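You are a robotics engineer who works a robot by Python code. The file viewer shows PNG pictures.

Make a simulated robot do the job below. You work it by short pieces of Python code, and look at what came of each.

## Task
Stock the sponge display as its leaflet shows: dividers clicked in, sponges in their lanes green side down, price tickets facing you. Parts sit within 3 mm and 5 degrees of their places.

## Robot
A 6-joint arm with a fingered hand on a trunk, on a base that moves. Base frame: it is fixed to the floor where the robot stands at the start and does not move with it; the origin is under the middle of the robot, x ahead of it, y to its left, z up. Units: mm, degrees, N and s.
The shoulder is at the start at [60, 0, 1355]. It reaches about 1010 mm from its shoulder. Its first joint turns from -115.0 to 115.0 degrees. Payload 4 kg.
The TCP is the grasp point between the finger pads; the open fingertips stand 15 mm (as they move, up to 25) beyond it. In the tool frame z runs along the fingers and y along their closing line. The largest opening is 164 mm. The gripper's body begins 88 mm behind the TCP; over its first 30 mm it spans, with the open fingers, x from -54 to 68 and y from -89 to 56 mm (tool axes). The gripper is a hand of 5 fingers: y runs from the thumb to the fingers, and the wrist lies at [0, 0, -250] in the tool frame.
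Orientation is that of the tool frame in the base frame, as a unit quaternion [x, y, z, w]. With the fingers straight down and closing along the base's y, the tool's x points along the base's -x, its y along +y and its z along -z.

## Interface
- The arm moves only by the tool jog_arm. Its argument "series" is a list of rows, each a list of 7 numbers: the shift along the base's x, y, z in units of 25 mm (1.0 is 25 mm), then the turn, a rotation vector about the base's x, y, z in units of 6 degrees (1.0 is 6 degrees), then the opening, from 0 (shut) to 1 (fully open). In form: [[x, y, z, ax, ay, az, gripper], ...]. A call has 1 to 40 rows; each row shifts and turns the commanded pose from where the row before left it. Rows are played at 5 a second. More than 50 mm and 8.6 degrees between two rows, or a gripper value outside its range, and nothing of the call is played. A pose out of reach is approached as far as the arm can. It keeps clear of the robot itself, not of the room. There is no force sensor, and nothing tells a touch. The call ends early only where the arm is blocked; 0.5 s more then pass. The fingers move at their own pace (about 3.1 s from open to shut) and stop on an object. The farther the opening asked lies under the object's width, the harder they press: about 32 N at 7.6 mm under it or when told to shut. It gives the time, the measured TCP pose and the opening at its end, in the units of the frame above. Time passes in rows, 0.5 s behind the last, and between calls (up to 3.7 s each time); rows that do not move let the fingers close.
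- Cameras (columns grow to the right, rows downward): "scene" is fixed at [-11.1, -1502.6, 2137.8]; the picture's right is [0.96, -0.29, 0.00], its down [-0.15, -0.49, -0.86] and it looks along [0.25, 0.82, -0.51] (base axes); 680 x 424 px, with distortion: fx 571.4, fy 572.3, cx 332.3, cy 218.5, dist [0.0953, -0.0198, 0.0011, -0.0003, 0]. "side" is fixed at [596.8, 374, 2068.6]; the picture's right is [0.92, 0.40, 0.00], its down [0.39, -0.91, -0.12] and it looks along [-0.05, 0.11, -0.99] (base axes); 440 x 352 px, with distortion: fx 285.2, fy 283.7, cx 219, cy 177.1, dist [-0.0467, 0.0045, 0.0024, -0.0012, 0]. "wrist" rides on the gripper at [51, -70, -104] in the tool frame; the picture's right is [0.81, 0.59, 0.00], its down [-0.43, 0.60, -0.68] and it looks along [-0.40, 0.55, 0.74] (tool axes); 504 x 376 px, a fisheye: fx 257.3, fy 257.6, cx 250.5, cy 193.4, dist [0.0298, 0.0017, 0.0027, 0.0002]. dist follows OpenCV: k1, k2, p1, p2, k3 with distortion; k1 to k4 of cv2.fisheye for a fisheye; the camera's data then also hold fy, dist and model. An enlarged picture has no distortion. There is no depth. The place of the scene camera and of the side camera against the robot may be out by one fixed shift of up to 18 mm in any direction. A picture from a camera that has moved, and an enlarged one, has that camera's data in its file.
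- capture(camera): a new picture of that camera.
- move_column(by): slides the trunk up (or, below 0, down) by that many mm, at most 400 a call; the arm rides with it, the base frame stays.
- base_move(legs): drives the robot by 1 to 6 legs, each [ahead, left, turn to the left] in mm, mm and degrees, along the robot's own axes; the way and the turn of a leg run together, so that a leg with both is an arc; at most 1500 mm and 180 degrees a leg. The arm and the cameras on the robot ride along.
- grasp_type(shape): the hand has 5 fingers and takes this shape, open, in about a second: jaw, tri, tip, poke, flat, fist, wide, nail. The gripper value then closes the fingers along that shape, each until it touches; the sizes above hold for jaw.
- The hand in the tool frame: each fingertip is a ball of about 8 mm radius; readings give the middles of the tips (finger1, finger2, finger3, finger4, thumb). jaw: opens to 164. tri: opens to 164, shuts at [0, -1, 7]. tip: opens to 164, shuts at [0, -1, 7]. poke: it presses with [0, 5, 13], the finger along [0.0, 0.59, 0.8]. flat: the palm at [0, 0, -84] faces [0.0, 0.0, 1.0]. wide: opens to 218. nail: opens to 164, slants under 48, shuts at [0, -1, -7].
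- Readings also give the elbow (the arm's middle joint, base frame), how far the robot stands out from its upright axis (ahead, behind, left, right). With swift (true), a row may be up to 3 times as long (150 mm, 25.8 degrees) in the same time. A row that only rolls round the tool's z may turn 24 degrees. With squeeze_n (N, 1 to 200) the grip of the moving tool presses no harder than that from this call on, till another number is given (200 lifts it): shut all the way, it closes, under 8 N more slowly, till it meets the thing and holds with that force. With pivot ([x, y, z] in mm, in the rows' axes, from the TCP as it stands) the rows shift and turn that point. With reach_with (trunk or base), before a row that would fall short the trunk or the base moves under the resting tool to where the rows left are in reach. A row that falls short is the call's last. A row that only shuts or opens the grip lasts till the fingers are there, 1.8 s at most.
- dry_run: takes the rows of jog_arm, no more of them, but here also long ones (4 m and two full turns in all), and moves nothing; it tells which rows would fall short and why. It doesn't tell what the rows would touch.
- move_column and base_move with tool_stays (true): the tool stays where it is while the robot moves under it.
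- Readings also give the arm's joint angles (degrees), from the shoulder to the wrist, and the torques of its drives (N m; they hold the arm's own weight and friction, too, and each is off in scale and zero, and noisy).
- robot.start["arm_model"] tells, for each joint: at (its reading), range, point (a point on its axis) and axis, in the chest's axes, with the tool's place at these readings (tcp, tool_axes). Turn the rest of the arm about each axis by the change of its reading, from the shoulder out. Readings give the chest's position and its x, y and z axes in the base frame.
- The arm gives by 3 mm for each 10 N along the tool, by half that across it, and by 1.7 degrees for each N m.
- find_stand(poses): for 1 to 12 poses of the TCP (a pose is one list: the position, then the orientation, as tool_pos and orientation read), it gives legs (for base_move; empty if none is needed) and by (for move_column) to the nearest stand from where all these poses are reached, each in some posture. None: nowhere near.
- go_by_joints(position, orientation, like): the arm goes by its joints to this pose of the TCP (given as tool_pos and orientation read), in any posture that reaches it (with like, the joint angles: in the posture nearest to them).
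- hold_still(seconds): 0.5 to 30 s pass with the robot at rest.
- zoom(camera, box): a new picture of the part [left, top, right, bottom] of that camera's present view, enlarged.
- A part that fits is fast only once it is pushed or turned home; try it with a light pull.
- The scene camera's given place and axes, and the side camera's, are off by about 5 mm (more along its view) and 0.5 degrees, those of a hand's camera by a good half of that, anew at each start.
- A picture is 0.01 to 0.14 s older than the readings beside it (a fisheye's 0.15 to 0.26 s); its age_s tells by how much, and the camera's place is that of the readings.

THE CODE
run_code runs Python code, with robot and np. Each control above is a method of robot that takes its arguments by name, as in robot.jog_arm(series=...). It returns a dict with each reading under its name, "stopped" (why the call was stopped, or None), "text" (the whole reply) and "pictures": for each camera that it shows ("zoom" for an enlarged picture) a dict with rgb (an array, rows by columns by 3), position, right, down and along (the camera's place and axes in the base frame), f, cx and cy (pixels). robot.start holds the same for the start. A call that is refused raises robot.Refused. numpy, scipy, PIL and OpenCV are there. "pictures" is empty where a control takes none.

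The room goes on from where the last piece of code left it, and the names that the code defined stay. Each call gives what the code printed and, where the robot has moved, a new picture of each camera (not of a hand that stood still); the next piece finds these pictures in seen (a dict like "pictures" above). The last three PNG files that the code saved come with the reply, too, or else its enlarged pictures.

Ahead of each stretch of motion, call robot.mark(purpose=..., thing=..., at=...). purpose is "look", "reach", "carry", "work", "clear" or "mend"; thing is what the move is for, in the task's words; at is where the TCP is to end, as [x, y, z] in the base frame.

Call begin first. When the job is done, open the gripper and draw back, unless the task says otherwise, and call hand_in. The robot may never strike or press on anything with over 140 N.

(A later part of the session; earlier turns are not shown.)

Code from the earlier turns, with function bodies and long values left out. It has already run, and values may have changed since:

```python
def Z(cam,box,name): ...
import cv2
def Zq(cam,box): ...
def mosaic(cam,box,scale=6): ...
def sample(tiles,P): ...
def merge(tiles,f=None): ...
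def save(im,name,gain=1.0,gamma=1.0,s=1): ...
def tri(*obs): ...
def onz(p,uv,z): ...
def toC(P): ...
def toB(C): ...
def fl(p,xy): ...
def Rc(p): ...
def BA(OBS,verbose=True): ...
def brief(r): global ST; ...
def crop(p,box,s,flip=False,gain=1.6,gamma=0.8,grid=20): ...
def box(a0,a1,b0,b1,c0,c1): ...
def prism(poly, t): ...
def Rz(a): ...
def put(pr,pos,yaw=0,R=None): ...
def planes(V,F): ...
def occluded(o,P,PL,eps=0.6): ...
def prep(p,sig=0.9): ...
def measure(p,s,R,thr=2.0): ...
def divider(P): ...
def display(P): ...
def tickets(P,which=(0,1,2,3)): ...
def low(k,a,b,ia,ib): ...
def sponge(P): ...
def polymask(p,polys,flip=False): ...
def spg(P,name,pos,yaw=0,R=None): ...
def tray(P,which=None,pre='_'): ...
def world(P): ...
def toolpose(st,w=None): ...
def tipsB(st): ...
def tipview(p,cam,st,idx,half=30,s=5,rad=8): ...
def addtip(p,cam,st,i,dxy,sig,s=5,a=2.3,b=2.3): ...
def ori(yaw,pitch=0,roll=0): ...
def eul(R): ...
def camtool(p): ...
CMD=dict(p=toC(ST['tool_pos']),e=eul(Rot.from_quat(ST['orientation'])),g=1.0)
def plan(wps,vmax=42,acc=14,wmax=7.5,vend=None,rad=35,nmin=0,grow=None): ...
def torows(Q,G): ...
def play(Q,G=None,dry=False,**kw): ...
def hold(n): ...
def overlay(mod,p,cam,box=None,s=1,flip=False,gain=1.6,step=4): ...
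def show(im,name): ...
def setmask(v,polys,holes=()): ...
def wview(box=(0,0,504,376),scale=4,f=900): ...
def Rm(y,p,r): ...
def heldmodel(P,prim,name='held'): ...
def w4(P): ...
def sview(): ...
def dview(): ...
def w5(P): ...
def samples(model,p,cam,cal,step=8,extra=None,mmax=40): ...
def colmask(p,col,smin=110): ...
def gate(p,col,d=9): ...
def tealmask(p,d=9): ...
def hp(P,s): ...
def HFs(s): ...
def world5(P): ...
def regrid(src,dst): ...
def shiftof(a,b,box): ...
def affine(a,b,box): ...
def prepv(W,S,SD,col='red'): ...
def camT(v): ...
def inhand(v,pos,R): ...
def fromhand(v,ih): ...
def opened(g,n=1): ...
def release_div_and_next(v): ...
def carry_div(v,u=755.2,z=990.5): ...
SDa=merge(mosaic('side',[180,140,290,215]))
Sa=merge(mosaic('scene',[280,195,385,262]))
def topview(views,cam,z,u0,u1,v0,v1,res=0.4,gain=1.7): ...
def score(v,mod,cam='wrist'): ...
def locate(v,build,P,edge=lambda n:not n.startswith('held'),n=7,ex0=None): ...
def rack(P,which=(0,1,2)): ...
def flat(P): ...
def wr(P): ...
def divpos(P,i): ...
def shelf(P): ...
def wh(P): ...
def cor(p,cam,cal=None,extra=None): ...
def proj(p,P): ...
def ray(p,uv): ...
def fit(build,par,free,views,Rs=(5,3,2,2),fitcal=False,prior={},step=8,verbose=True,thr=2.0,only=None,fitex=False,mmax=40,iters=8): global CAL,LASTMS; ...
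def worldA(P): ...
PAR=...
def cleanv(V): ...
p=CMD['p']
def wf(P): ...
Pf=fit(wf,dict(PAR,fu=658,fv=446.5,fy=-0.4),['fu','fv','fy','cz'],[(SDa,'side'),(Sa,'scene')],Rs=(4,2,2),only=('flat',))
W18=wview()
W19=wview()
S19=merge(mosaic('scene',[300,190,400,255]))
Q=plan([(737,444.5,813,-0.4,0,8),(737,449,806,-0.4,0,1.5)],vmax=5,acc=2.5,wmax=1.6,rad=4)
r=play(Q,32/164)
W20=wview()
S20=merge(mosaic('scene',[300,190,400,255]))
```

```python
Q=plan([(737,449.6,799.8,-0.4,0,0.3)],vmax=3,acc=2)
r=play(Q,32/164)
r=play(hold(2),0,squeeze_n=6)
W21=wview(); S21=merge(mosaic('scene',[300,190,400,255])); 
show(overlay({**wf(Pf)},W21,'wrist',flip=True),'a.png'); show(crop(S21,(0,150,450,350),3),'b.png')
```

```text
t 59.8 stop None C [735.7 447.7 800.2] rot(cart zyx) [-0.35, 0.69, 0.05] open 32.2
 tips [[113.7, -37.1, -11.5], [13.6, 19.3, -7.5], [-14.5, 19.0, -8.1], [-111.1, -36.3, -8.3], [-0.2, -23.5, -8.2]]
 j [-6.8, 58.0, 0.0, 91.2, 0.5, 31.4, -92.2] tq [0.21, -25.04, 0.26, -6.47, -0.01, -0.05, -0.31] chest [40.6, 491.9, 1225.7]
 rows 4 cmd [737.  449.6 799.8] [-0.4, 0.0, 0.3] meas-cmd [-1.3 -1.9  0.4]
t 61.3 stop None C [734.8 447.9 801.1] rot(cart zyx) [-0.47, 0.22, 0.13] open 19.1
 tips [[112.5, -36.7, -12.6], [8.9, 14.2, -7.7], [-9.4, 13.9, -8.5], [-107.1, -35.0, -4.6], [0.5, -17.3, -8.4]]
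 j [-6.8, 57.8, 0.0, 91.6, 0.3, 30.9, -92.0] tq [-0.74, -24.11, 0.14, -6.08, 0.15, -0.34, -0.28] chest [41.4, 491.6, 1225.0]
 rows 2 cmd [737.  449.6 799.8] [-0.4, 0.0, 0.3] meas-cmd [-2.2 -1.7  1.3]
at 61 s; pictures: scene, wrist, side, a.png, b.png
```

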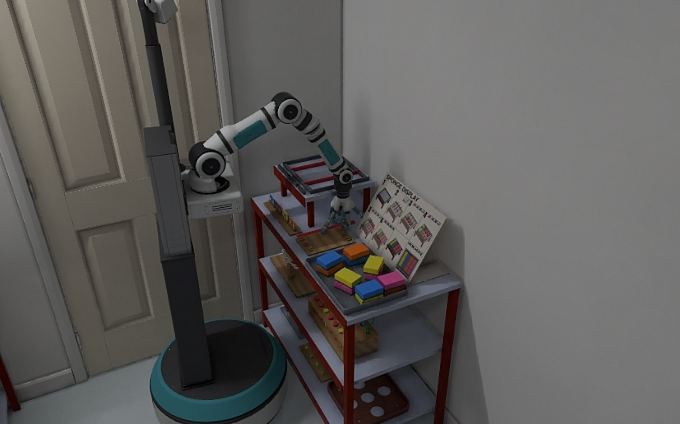

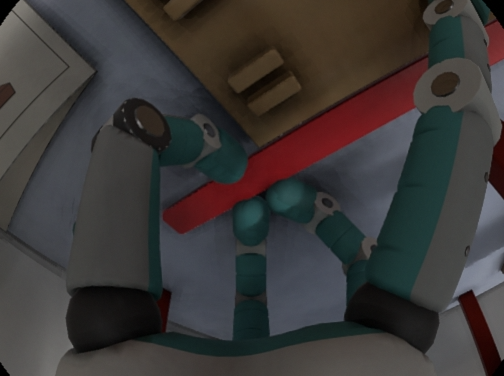

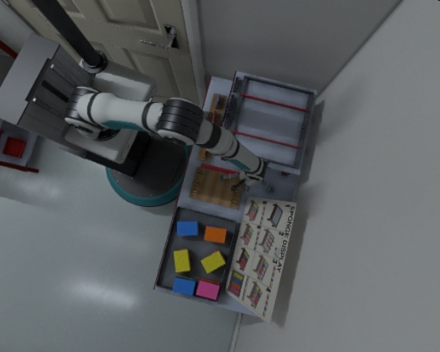

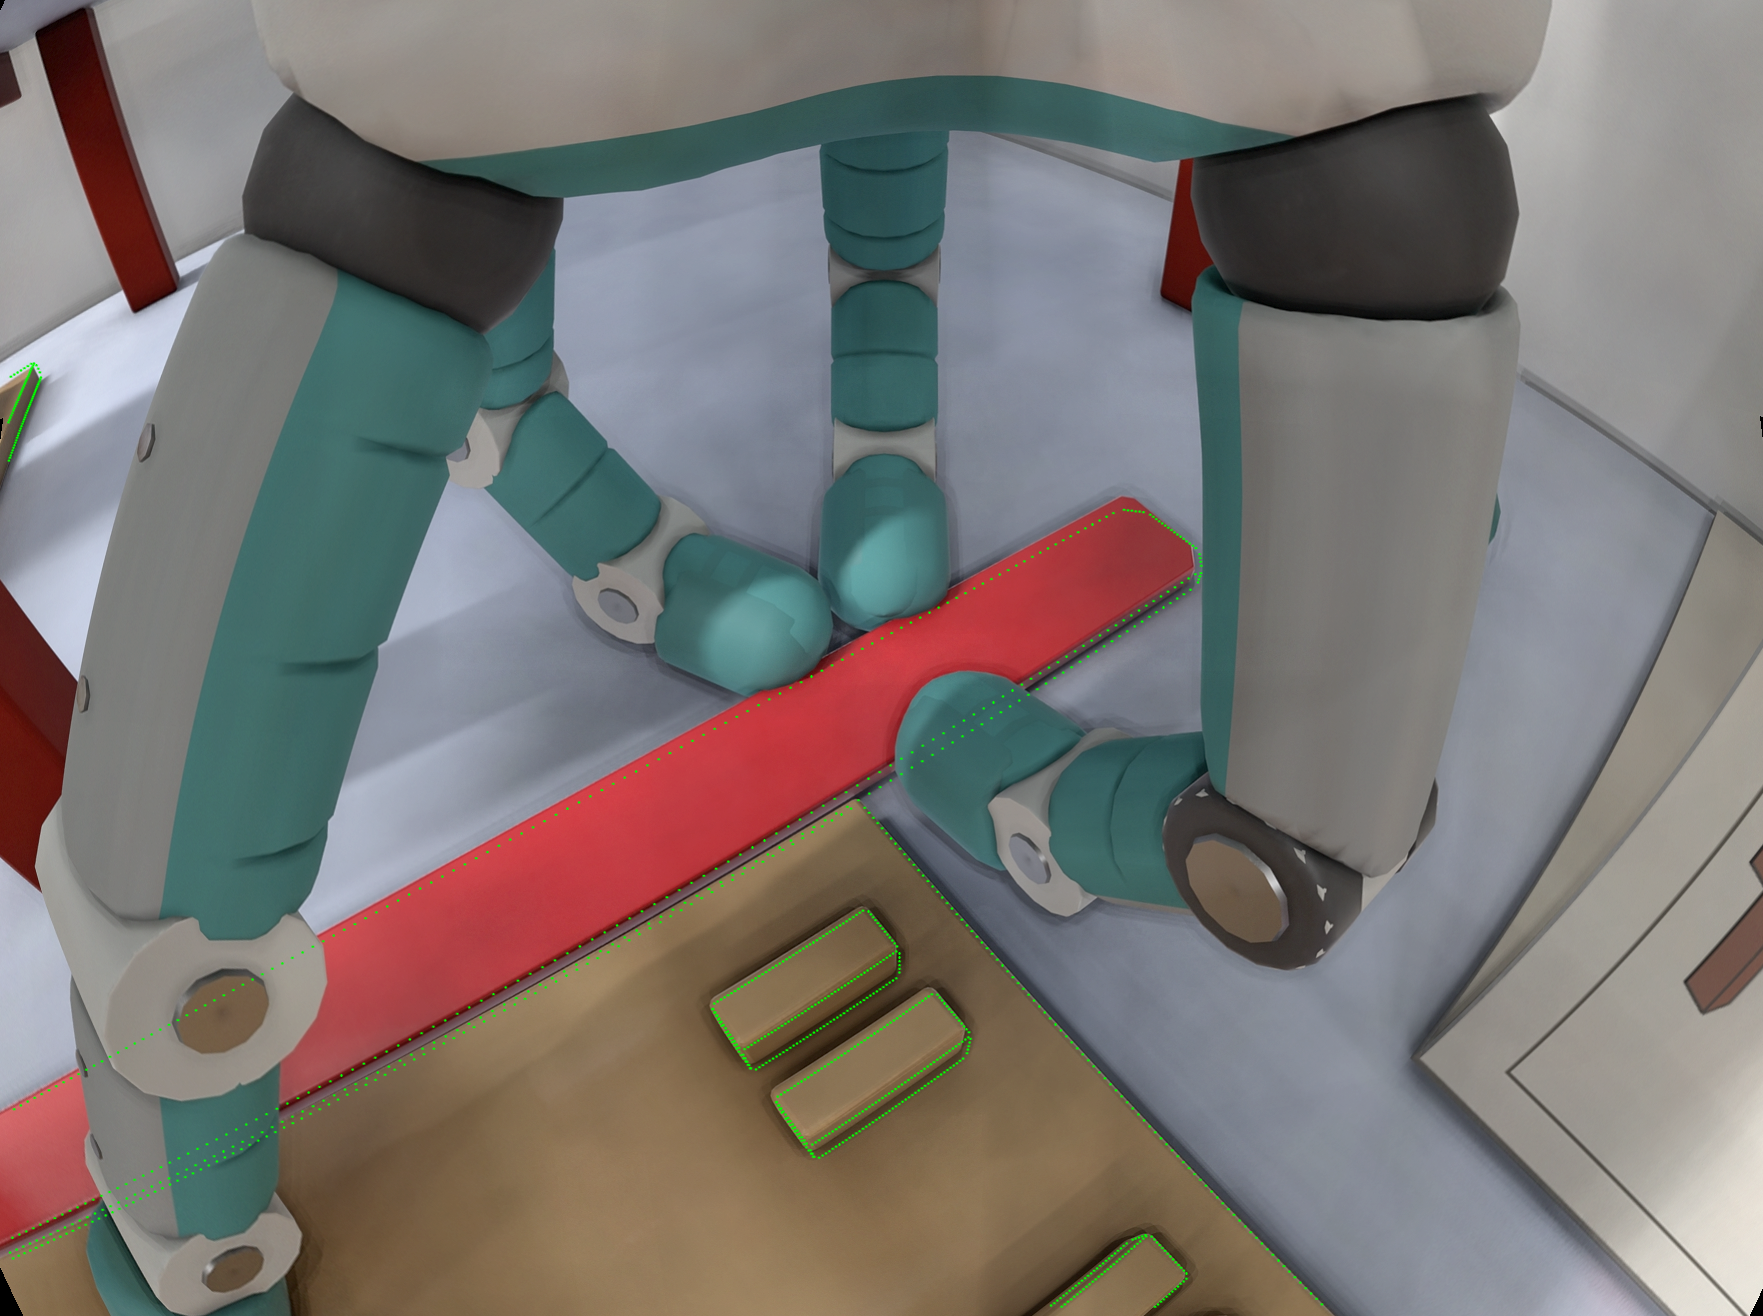

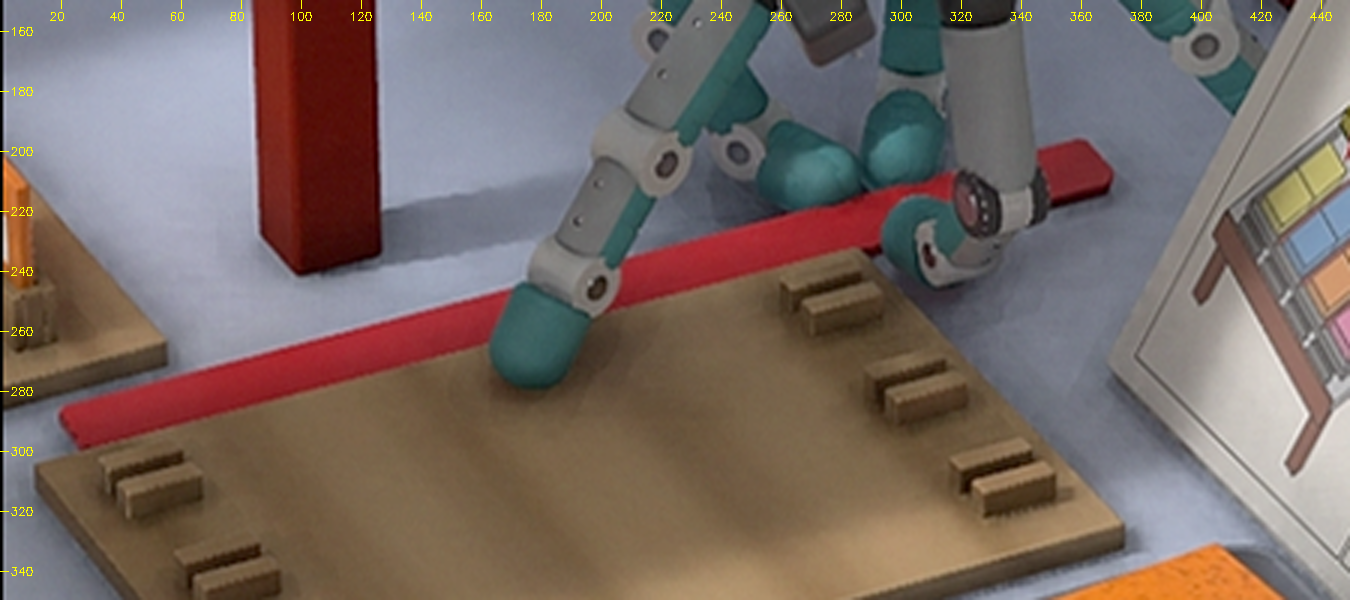

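```python
Q=plan([(737,449.4,812,-0.4,0,3)],vmax=4,acc=3)
r=play(Q,0)
W22=wview(); S22=merge(mosaic('scene',[300,190,400,255])); 
show(overlay({**wf(Pf)},W22,'wrist',flip=True),'a.png'); show(crop(S22,(0,150,450,350),3),'b.png')
```

```text
t 62.7 stop None C [737.6 447.9 812.2] rot(cart zyx) [-0.46, 0.23, 3.01] open 18.2
 tips [[105.1, -34.2, -3.5], [9.4, 14.3, -6.5], [-10.2, 12.5, -8.9], [-97.0, -31.0, 0.9], [0.8, -18.2, -8.2]]
 j [-5.5, 56.4, 0.0, 92.3, 6.0, 31.6, -98.3] tq [-0.55, -26.54, 0.1, -8.19, 0.51, -0.32, -0.32] chest [41.8, 491.4, 1225.0]
 rows 4 cmd [737.  449.4 812. ] [-0.4, 0.0, 3.0] meas-cmd [ 0.6 -1.5  0.2]
at 63 s; pictures: scene, wrist, side, a.png, b.png
```

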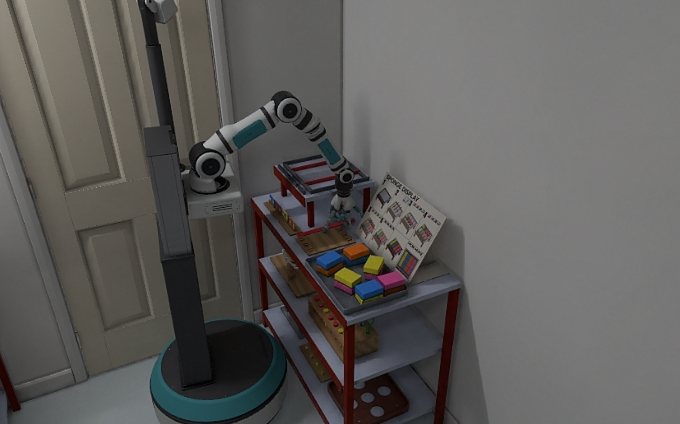

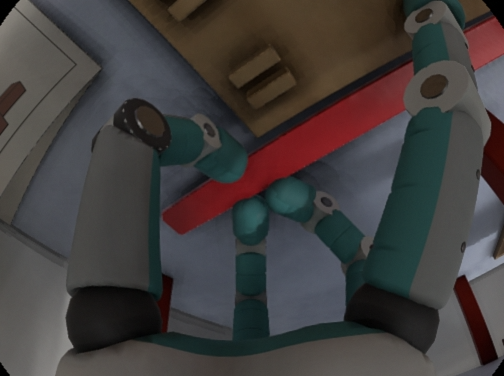

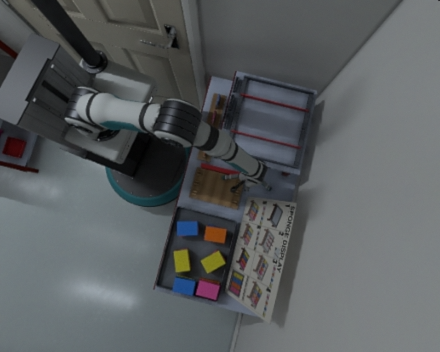

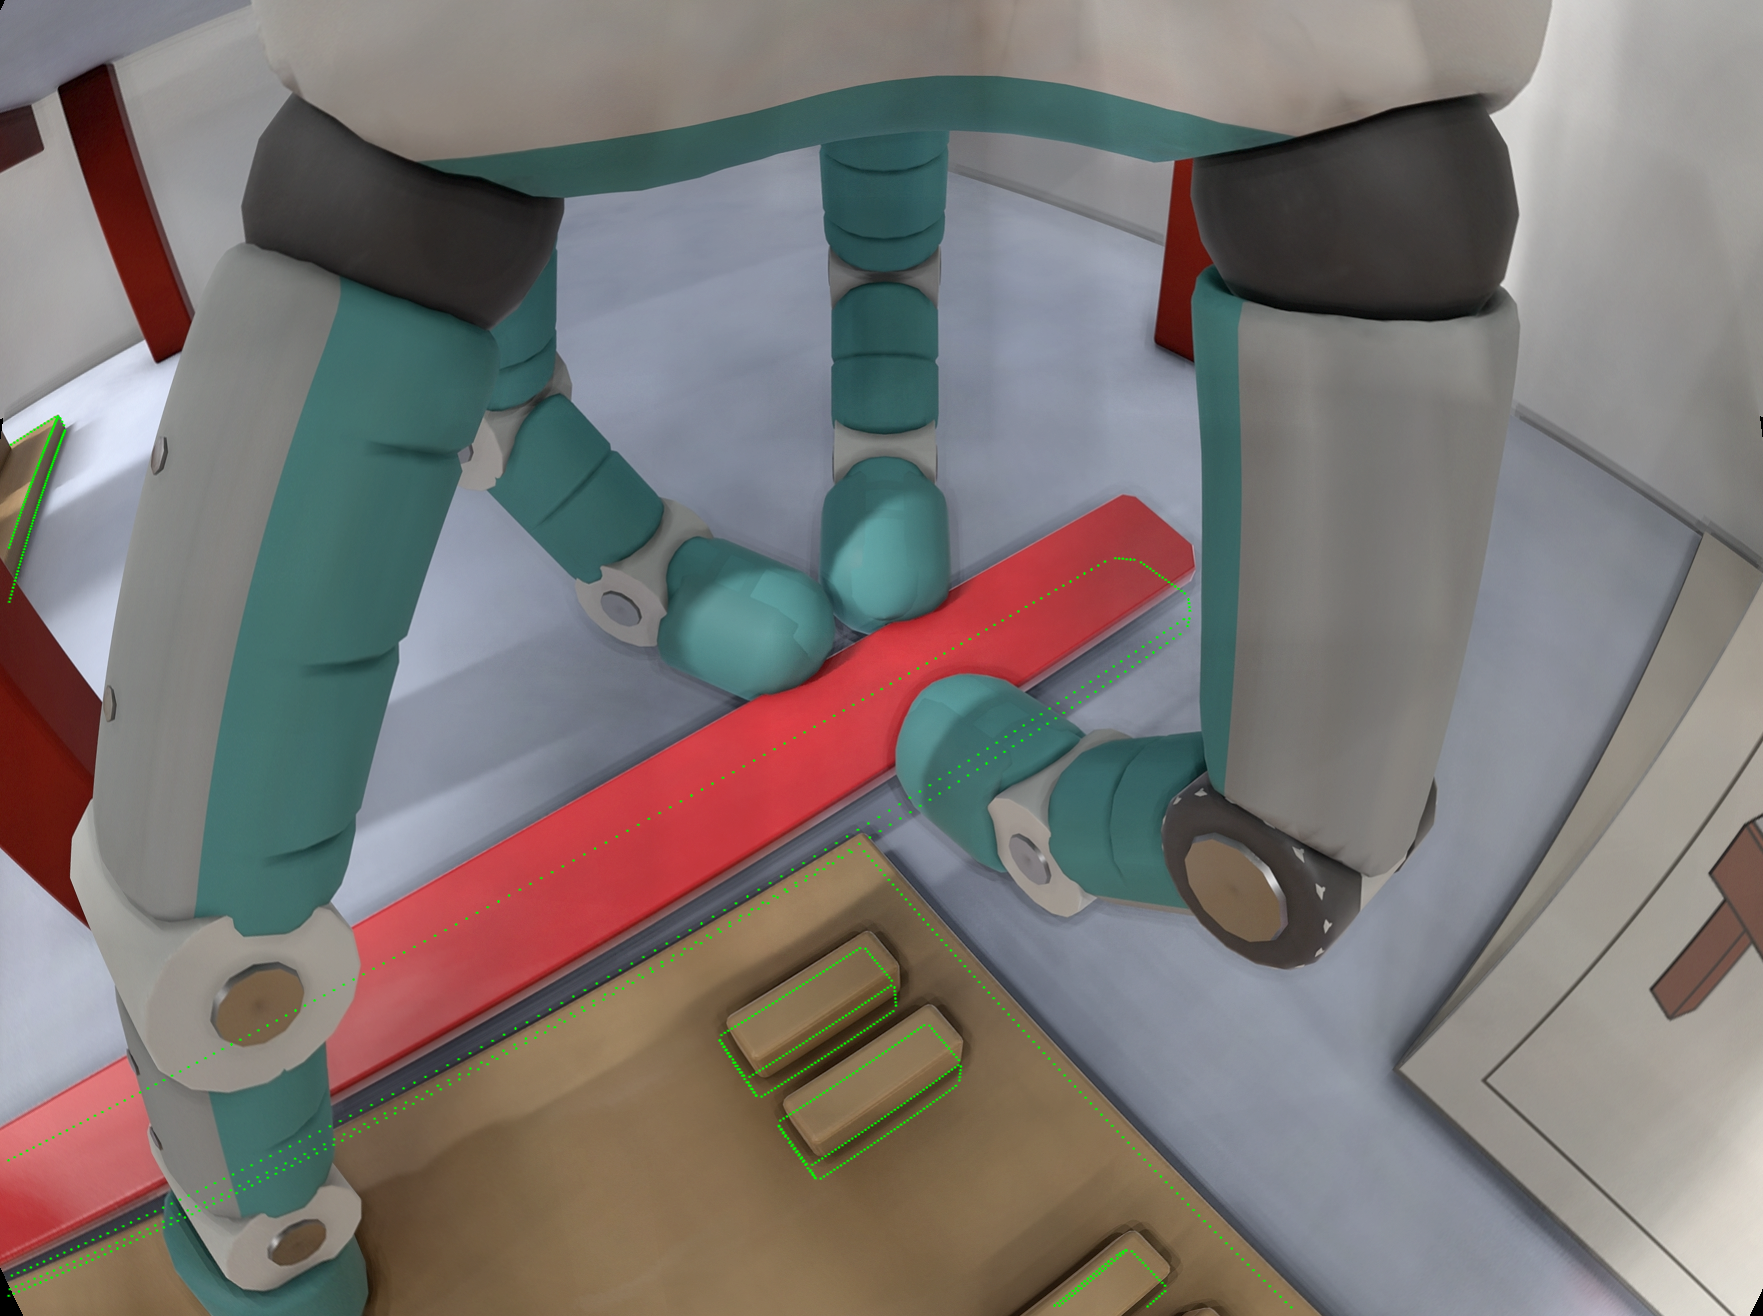

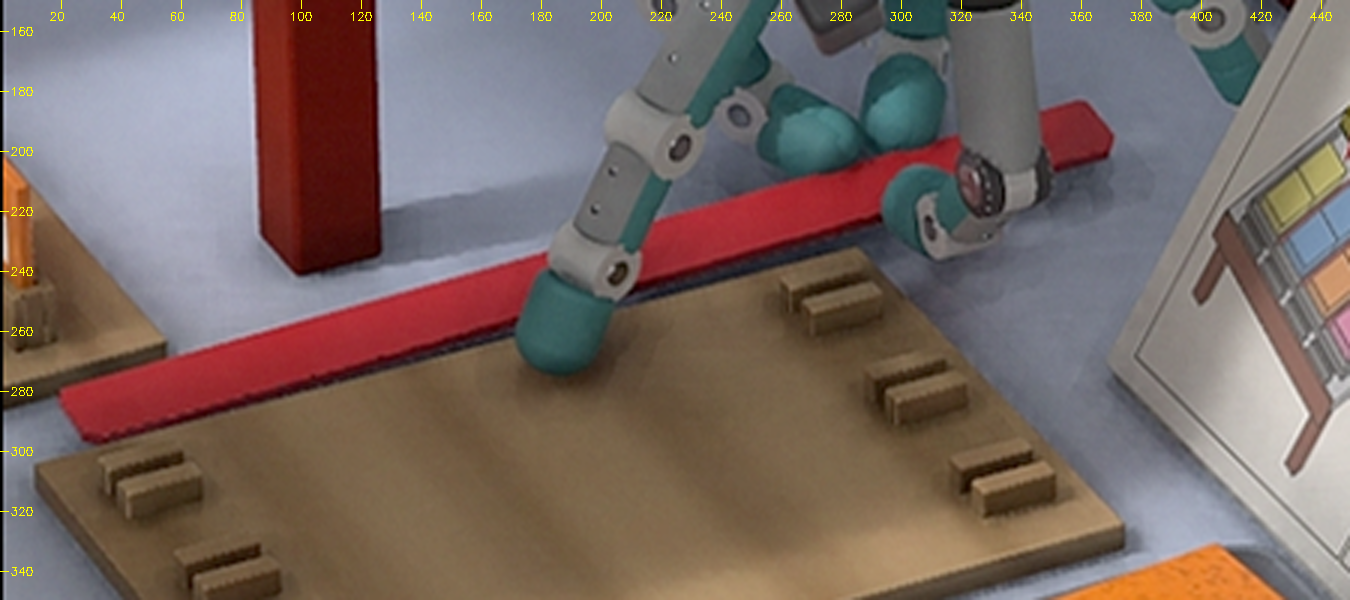

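```python
def cdiv(P):
    V,F=divider(P); return V-[0,0,P['vh']/2],F
def wc(P):
    m=rack(P,()); pos,R=hp(P,'_'); m['held']=put(cdiv(P),pos,R=R); m.update(tickets(P)); return m
SD22=merge(mosaic('side',[185,145,285,212]))
def autoW(W,col):
    gate(W,col,7); W['mask']=tealmask(W,15); W['hstep']=12
    h=cv2.cvtColor(W['rgb'],cv2.COLOR_RGB2HSV); setm=np.zeros(h.shape[:2],np.uint8)
    for q in ([(245,0),(1555,0),(1530,110),(1525,300),(1480,800),(1380,960),(1250,975),(1150,820),(1190,280),(1185,170),(960,138),(570,205),(500,480),(370,900),(380,1316),(130,1316),(60,860),(220,250)],): cv2.fillPoly(setm,[np.array(q,np.int32)],1)
    cv2.fillPoly(setm,[np.array([(575,205),(960,140),(1185,175),(1190,280),(1150,820),(1250,975),(1250,1316),(380,1316),(370,900),(500,480)],np.int32)],0)
    W['mask']|=setm[::-1,::-1]
autoW(W22,'red'); V22=prepv(W22,S22,SD22)
P22=dict(PAR); P22.update(zip(HFs('_'),[656.7,447,812,-0.4,-2,-72]))
locate(W22,wc,P22)
P22=fit(wc,P22,HFs('_'),V22,Rs=(10,6,3,2),fitex=True)
show(overlay(wc(P22),W22,'wrist',flip=True),'a.png'); show(overlay(wc(P22),S22,'scene',(0,150,450,350),3),'b.png'); show(overlay(wc(P22),SD22,'side',None,2),'c.png')
```

```text
locate [89, 84, 74, 70, 66, 51, 46] [-0.55, -1.85, -1.0, -0.32, -0.15, -0.05]
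cost 151.1 n [440, 158, 172] med px [1.0, 0.67, 0.56]
hu_=656.32(0.33), hv_=448.19(0.12), hz_=810.72(0.19), hy_=-0.52(0.08), hp_=-1.03(0.11), hr_=-69.36(0.88)
ex [array([ 0.32, -1.75, -1.2 ,  0.04,  0.1 , -0.01])]
at 63 s; pictures: a.png, b.png, c.png
```

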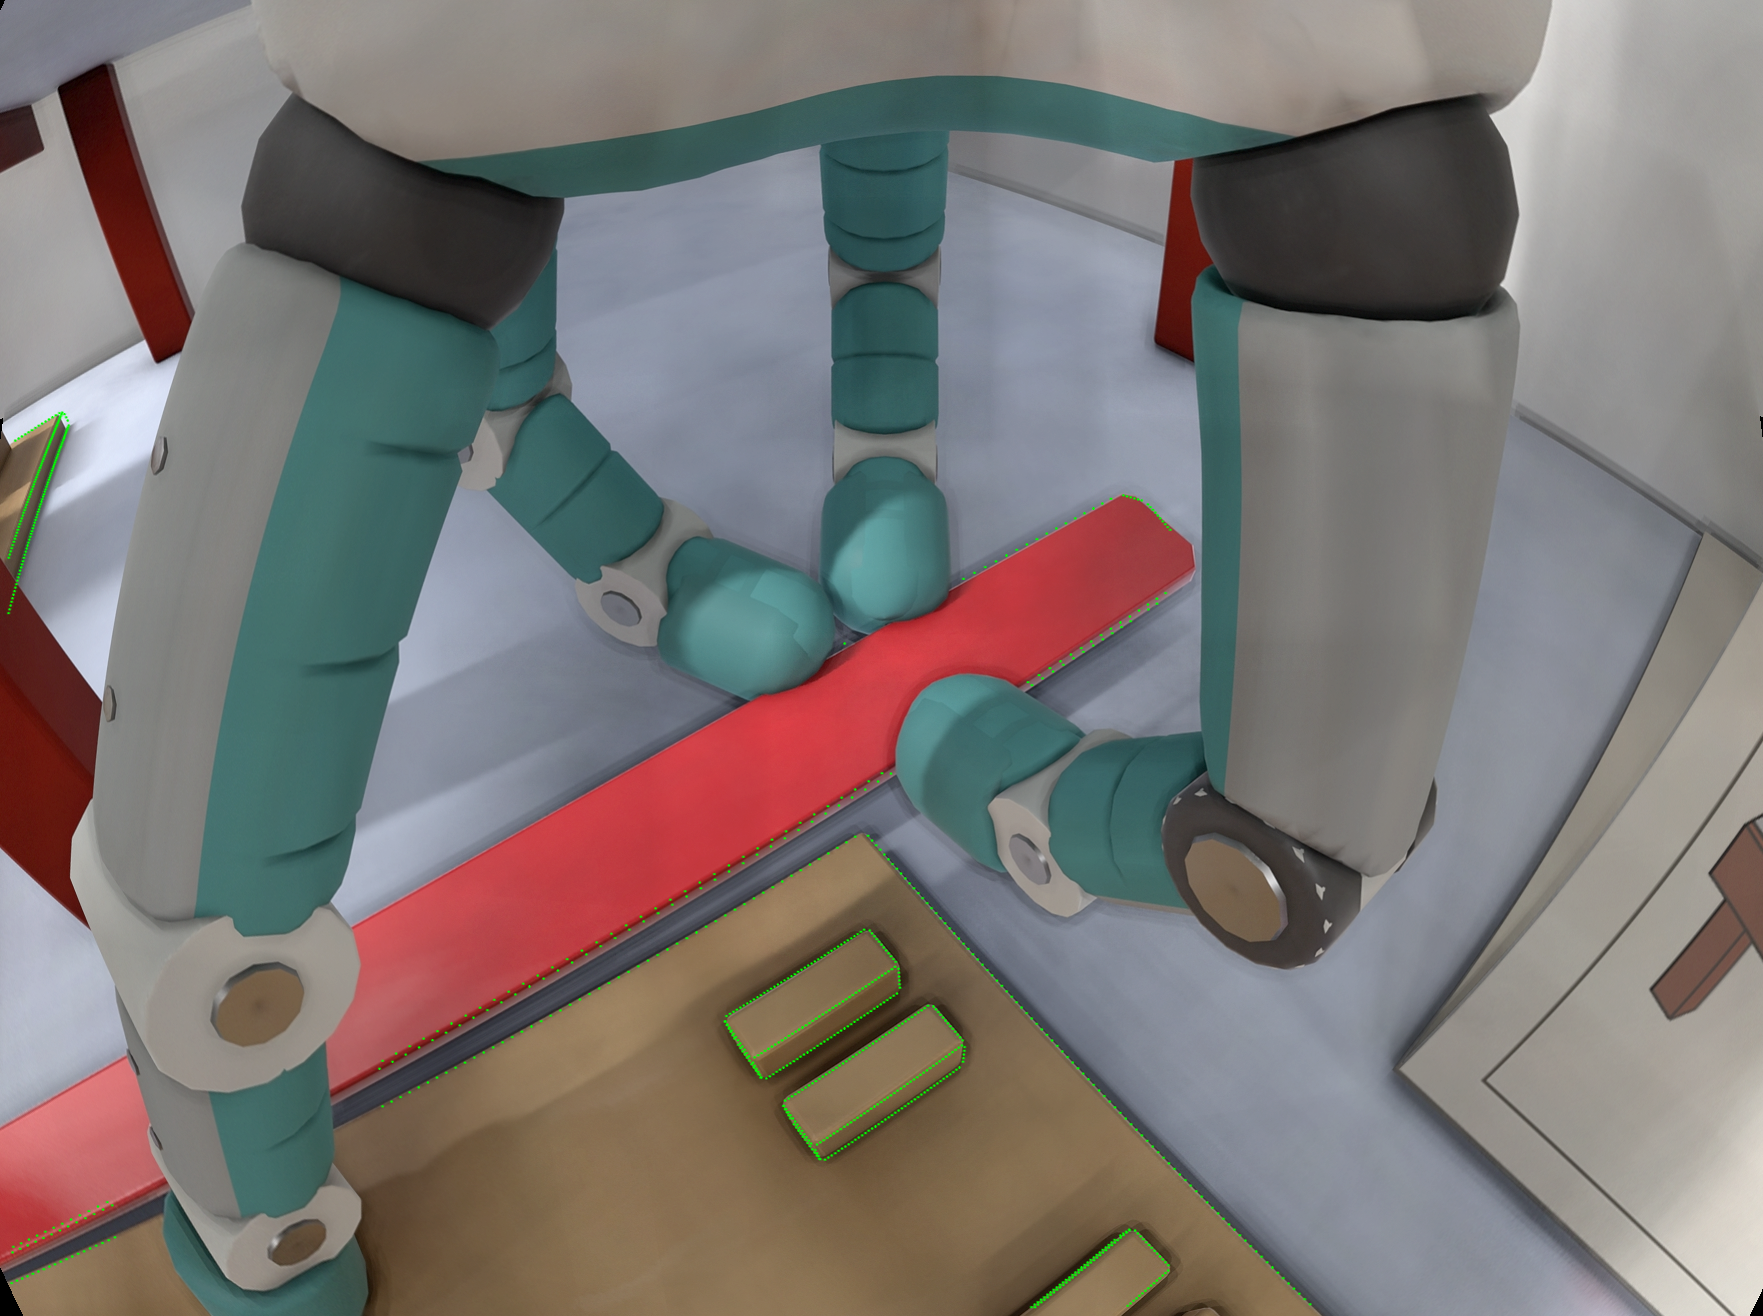

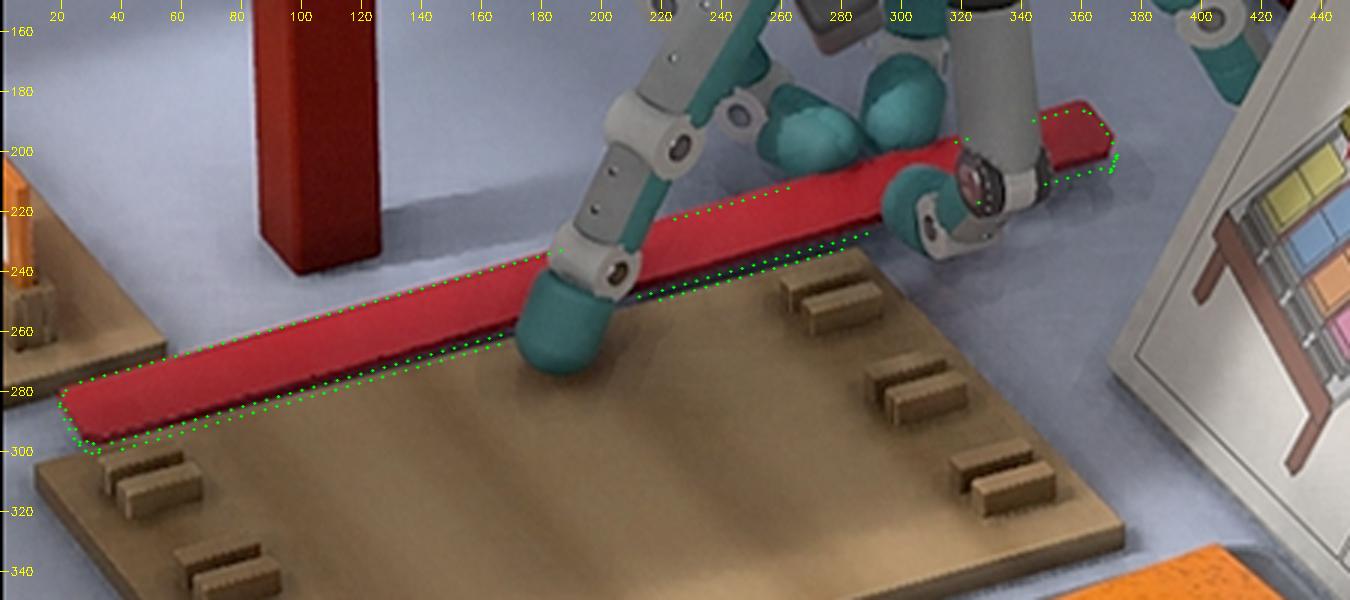

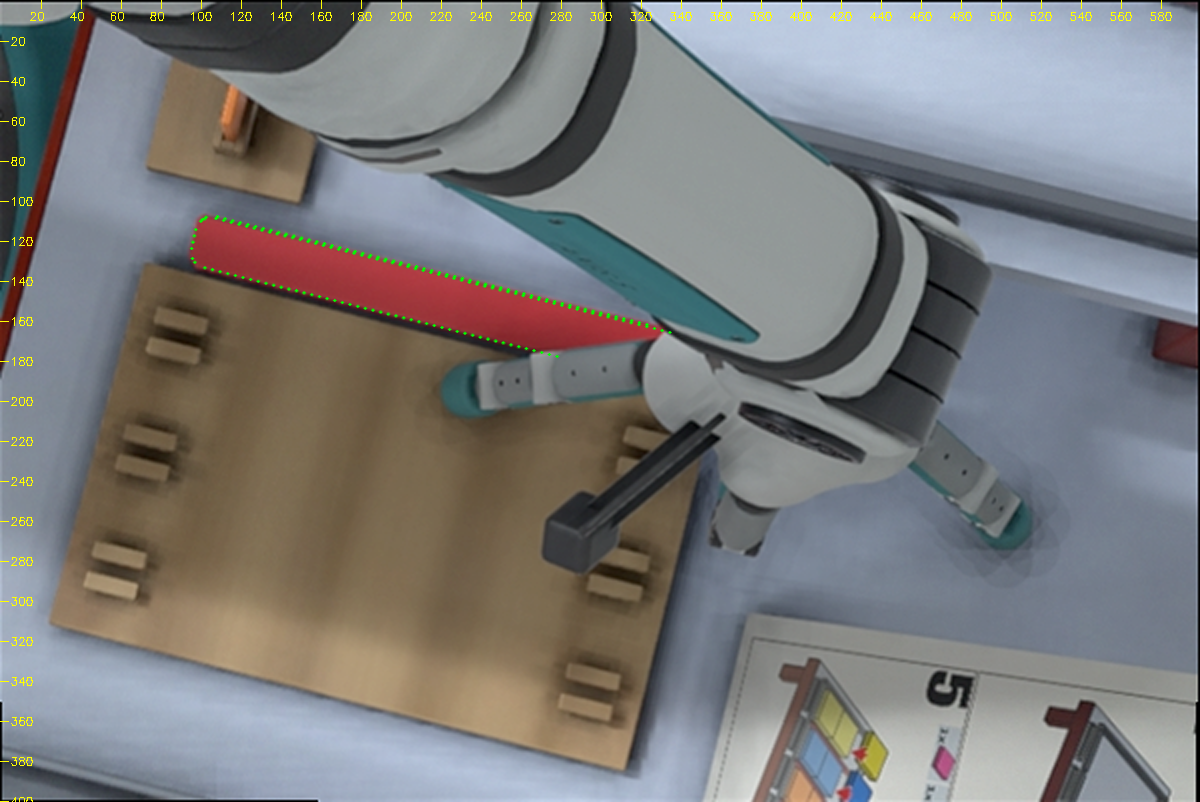

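```python
robot.mark(purpose='mend',thing='dropped divider',at=toB([641,402.2,819]).tolist())
Q=plan([(735,443,822,-0.4,2.5,4),(715,425,836,-0.4,2.5,2),(641,402.2,836,-0.3,2,0),(641,402.2,824,-0.3,1.3,0)],vmax=14,acc=4,vend=3,wmax=2,rad=[6,12,9])
r=play(Q,0)
def rviews(): return merge(mosaic('scene',[275,205,375,265])),merge(mosaic('side',[178,150,258,212]))
W23=wview(); S23,SD23=rviews(); autoW(W23,'red'); V23=prepv(W23,S23,SD23)
P23=dict(PAR); P23.update(zip(HFs('_'),[560.5,400.5,825,-0.4,0,-82]))
show(overlay(wc(P23),W23,'wrist',flip=True),'a.png'); show(overlay(wc(P23),S23,'scene',(50,100,500,300),3),'b.png'); show(overlay(wc(P23),SD23,'side',None,2),'c.png')
```

```text
t 65.9 stop None C [640.5 400.6 823.1] rot(cart zyx) [-0.47, 1.72, 0.02] open 17.8
 tips [[88.4, -28.9, 5.5], [9.4, 14.3, -6.5], [-10.2, 12.5, -8.9], [-90.7, -28.6, 5.3], [0.8, -18.2, -8.2]]
 j [-0.8, 47.5, 0.0, 110.5, -0.5, 23.6, -97.3] tq [0.45, -23.2, 0.41, -6.02, 0.04, 0.07, -0.38] chest [41.6, 491.4, 1225.0]
 rows 14 cmd [641.  402.2 824. ] [-0.3, 1.3, 0.0] meas-cmd [-0.5 -1.6 -0.9]
at 66 s; pictures: scene, wrist, side, a.png, b.png, c.png
```

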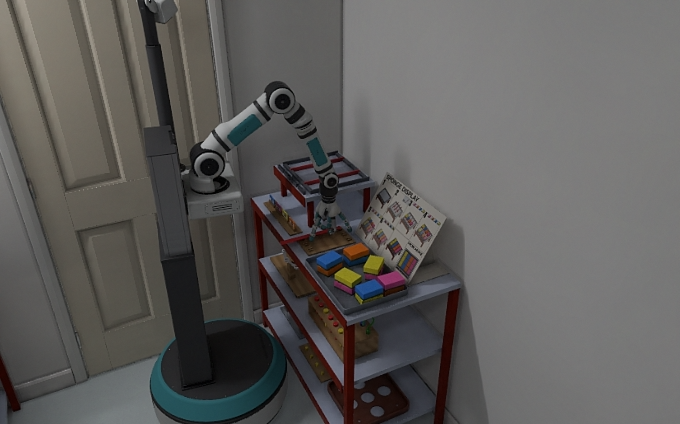

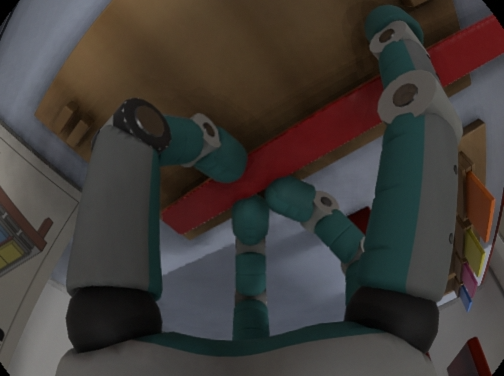

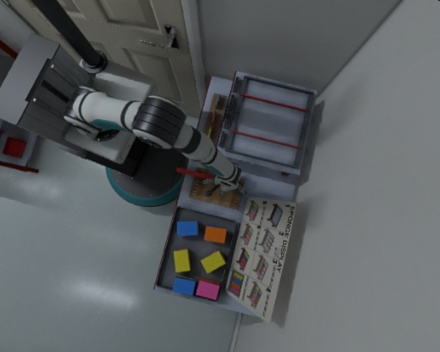

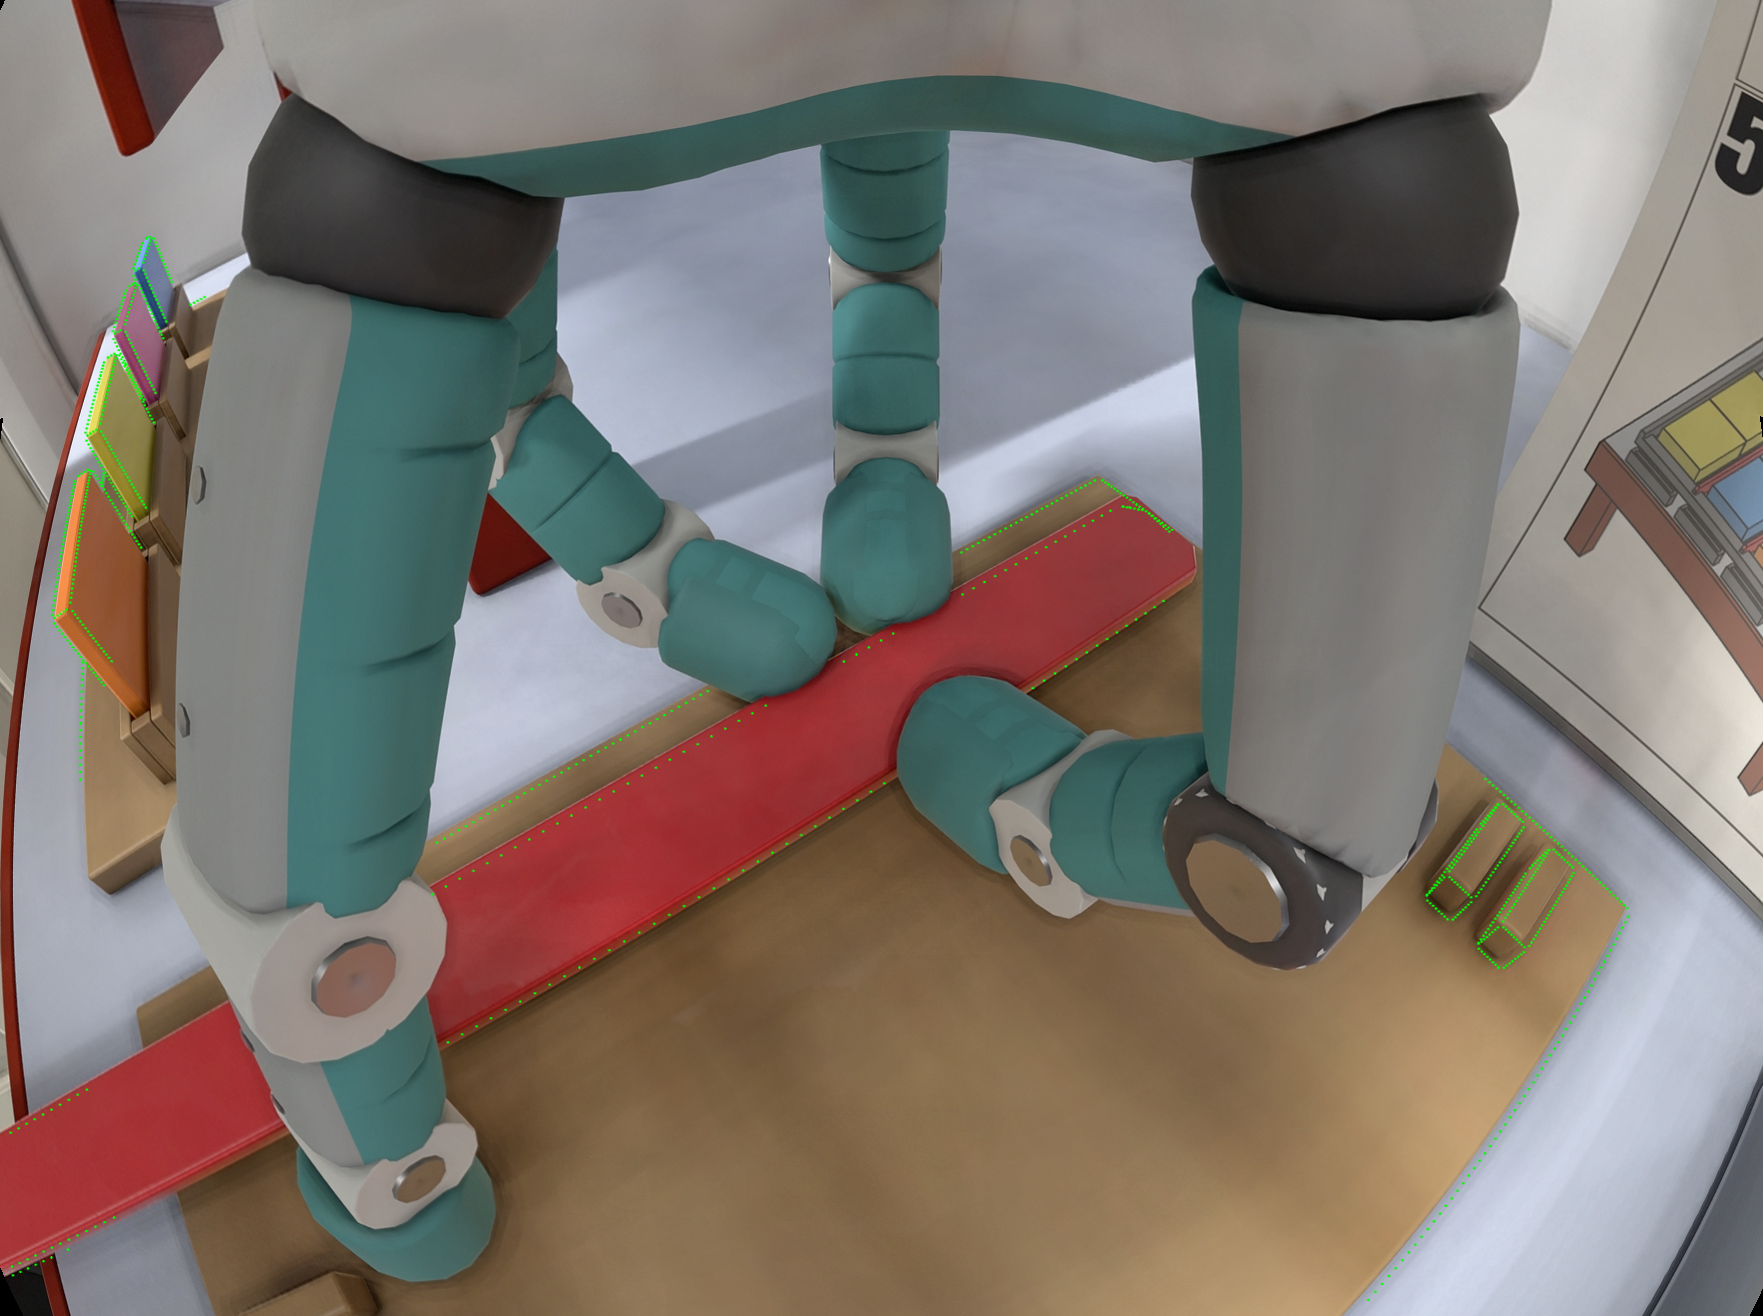

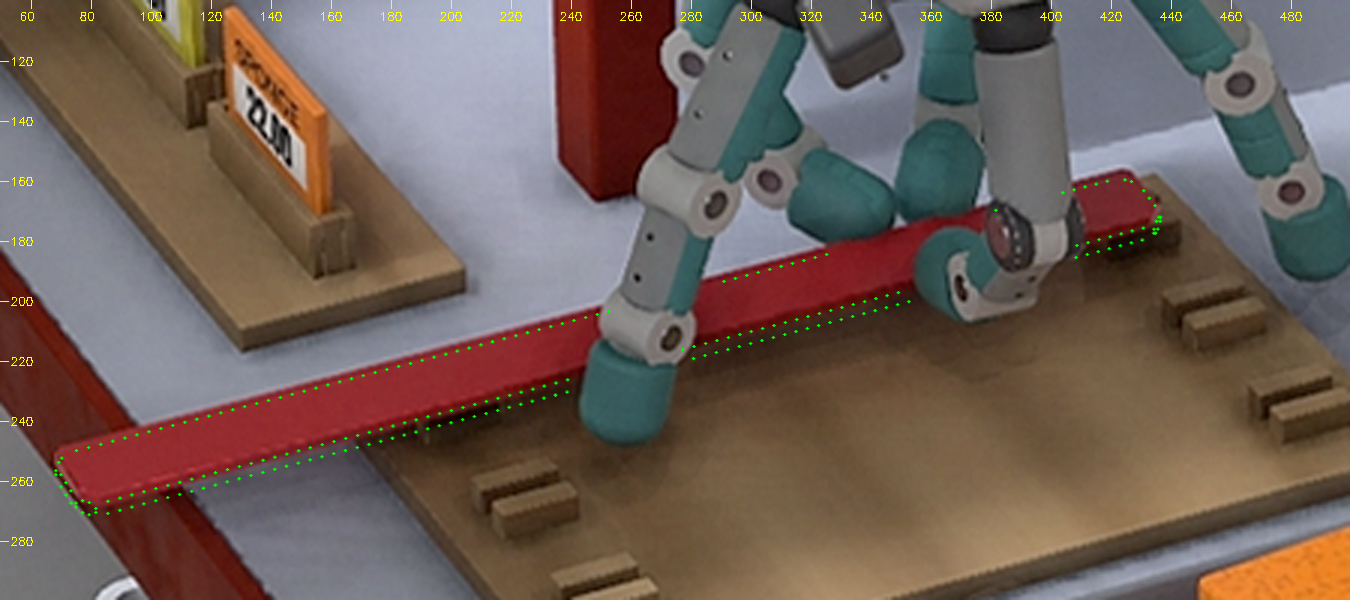

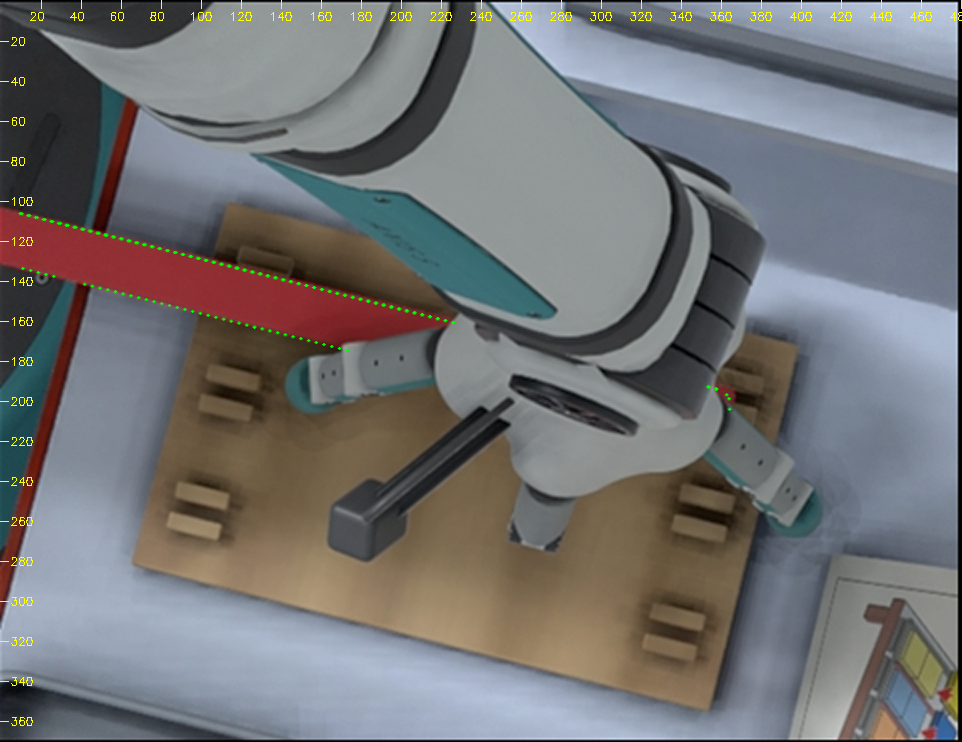

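```python
Q=plan([(641,402.4,816.3,-0.3,1.1,0)],vmax=3,acc=2)
r=play(np.vstack([Q,Q[-1],Q[-1]]),np.r_[np.zeros(len(Q)+1),30/164])
W24=wview(); S24,SD24=rviews(); autoW(W24,'red'); V24=prepv(W24,S24,SD24)
P24=dict(PAR); P24.update(zip(HFs('_'),[560.5,400.5,818.5,-0.4,0,-90]))
show(overlay(wc(P24),W24,'wrist',flip=True),'a.png'); show(overlay(wc(P24),S24,'scene',(50,100,500,300),3),'b.png'); show(overlay(wc(P24),SD24,'side',None,2),'c.png')
```

```text
t 67.9 stop None C [641.4 400.3 817.3] rot(cart zyx) [-0.35, 1.49, 0.0] open 28.2
 tips [[90.7, -29.7, 5.0], [12.6, 15.9, -7.4], [-13.0, 17.0, -8.1], [-90.7, -28.6, 5.3], [0.0, -23.5, -6.7]]
 j [-0.8, 48.4, 0.0, 110.3, -0.4, 22.7, -97.5] tq [0.32, -22.08, 0.35, -5.17, 0.11, -0.11, -0.31] chest [41.6, 491.4, 1225.0]
 rows 6 cmd [641.  402.4 816.3] [-0.3, 1.1, 0.0] meas-cmd [ 0.4 -2.1  1. ]
at 68 s; pictures: scene, wrist, side, a.png, b.png, c.png
```

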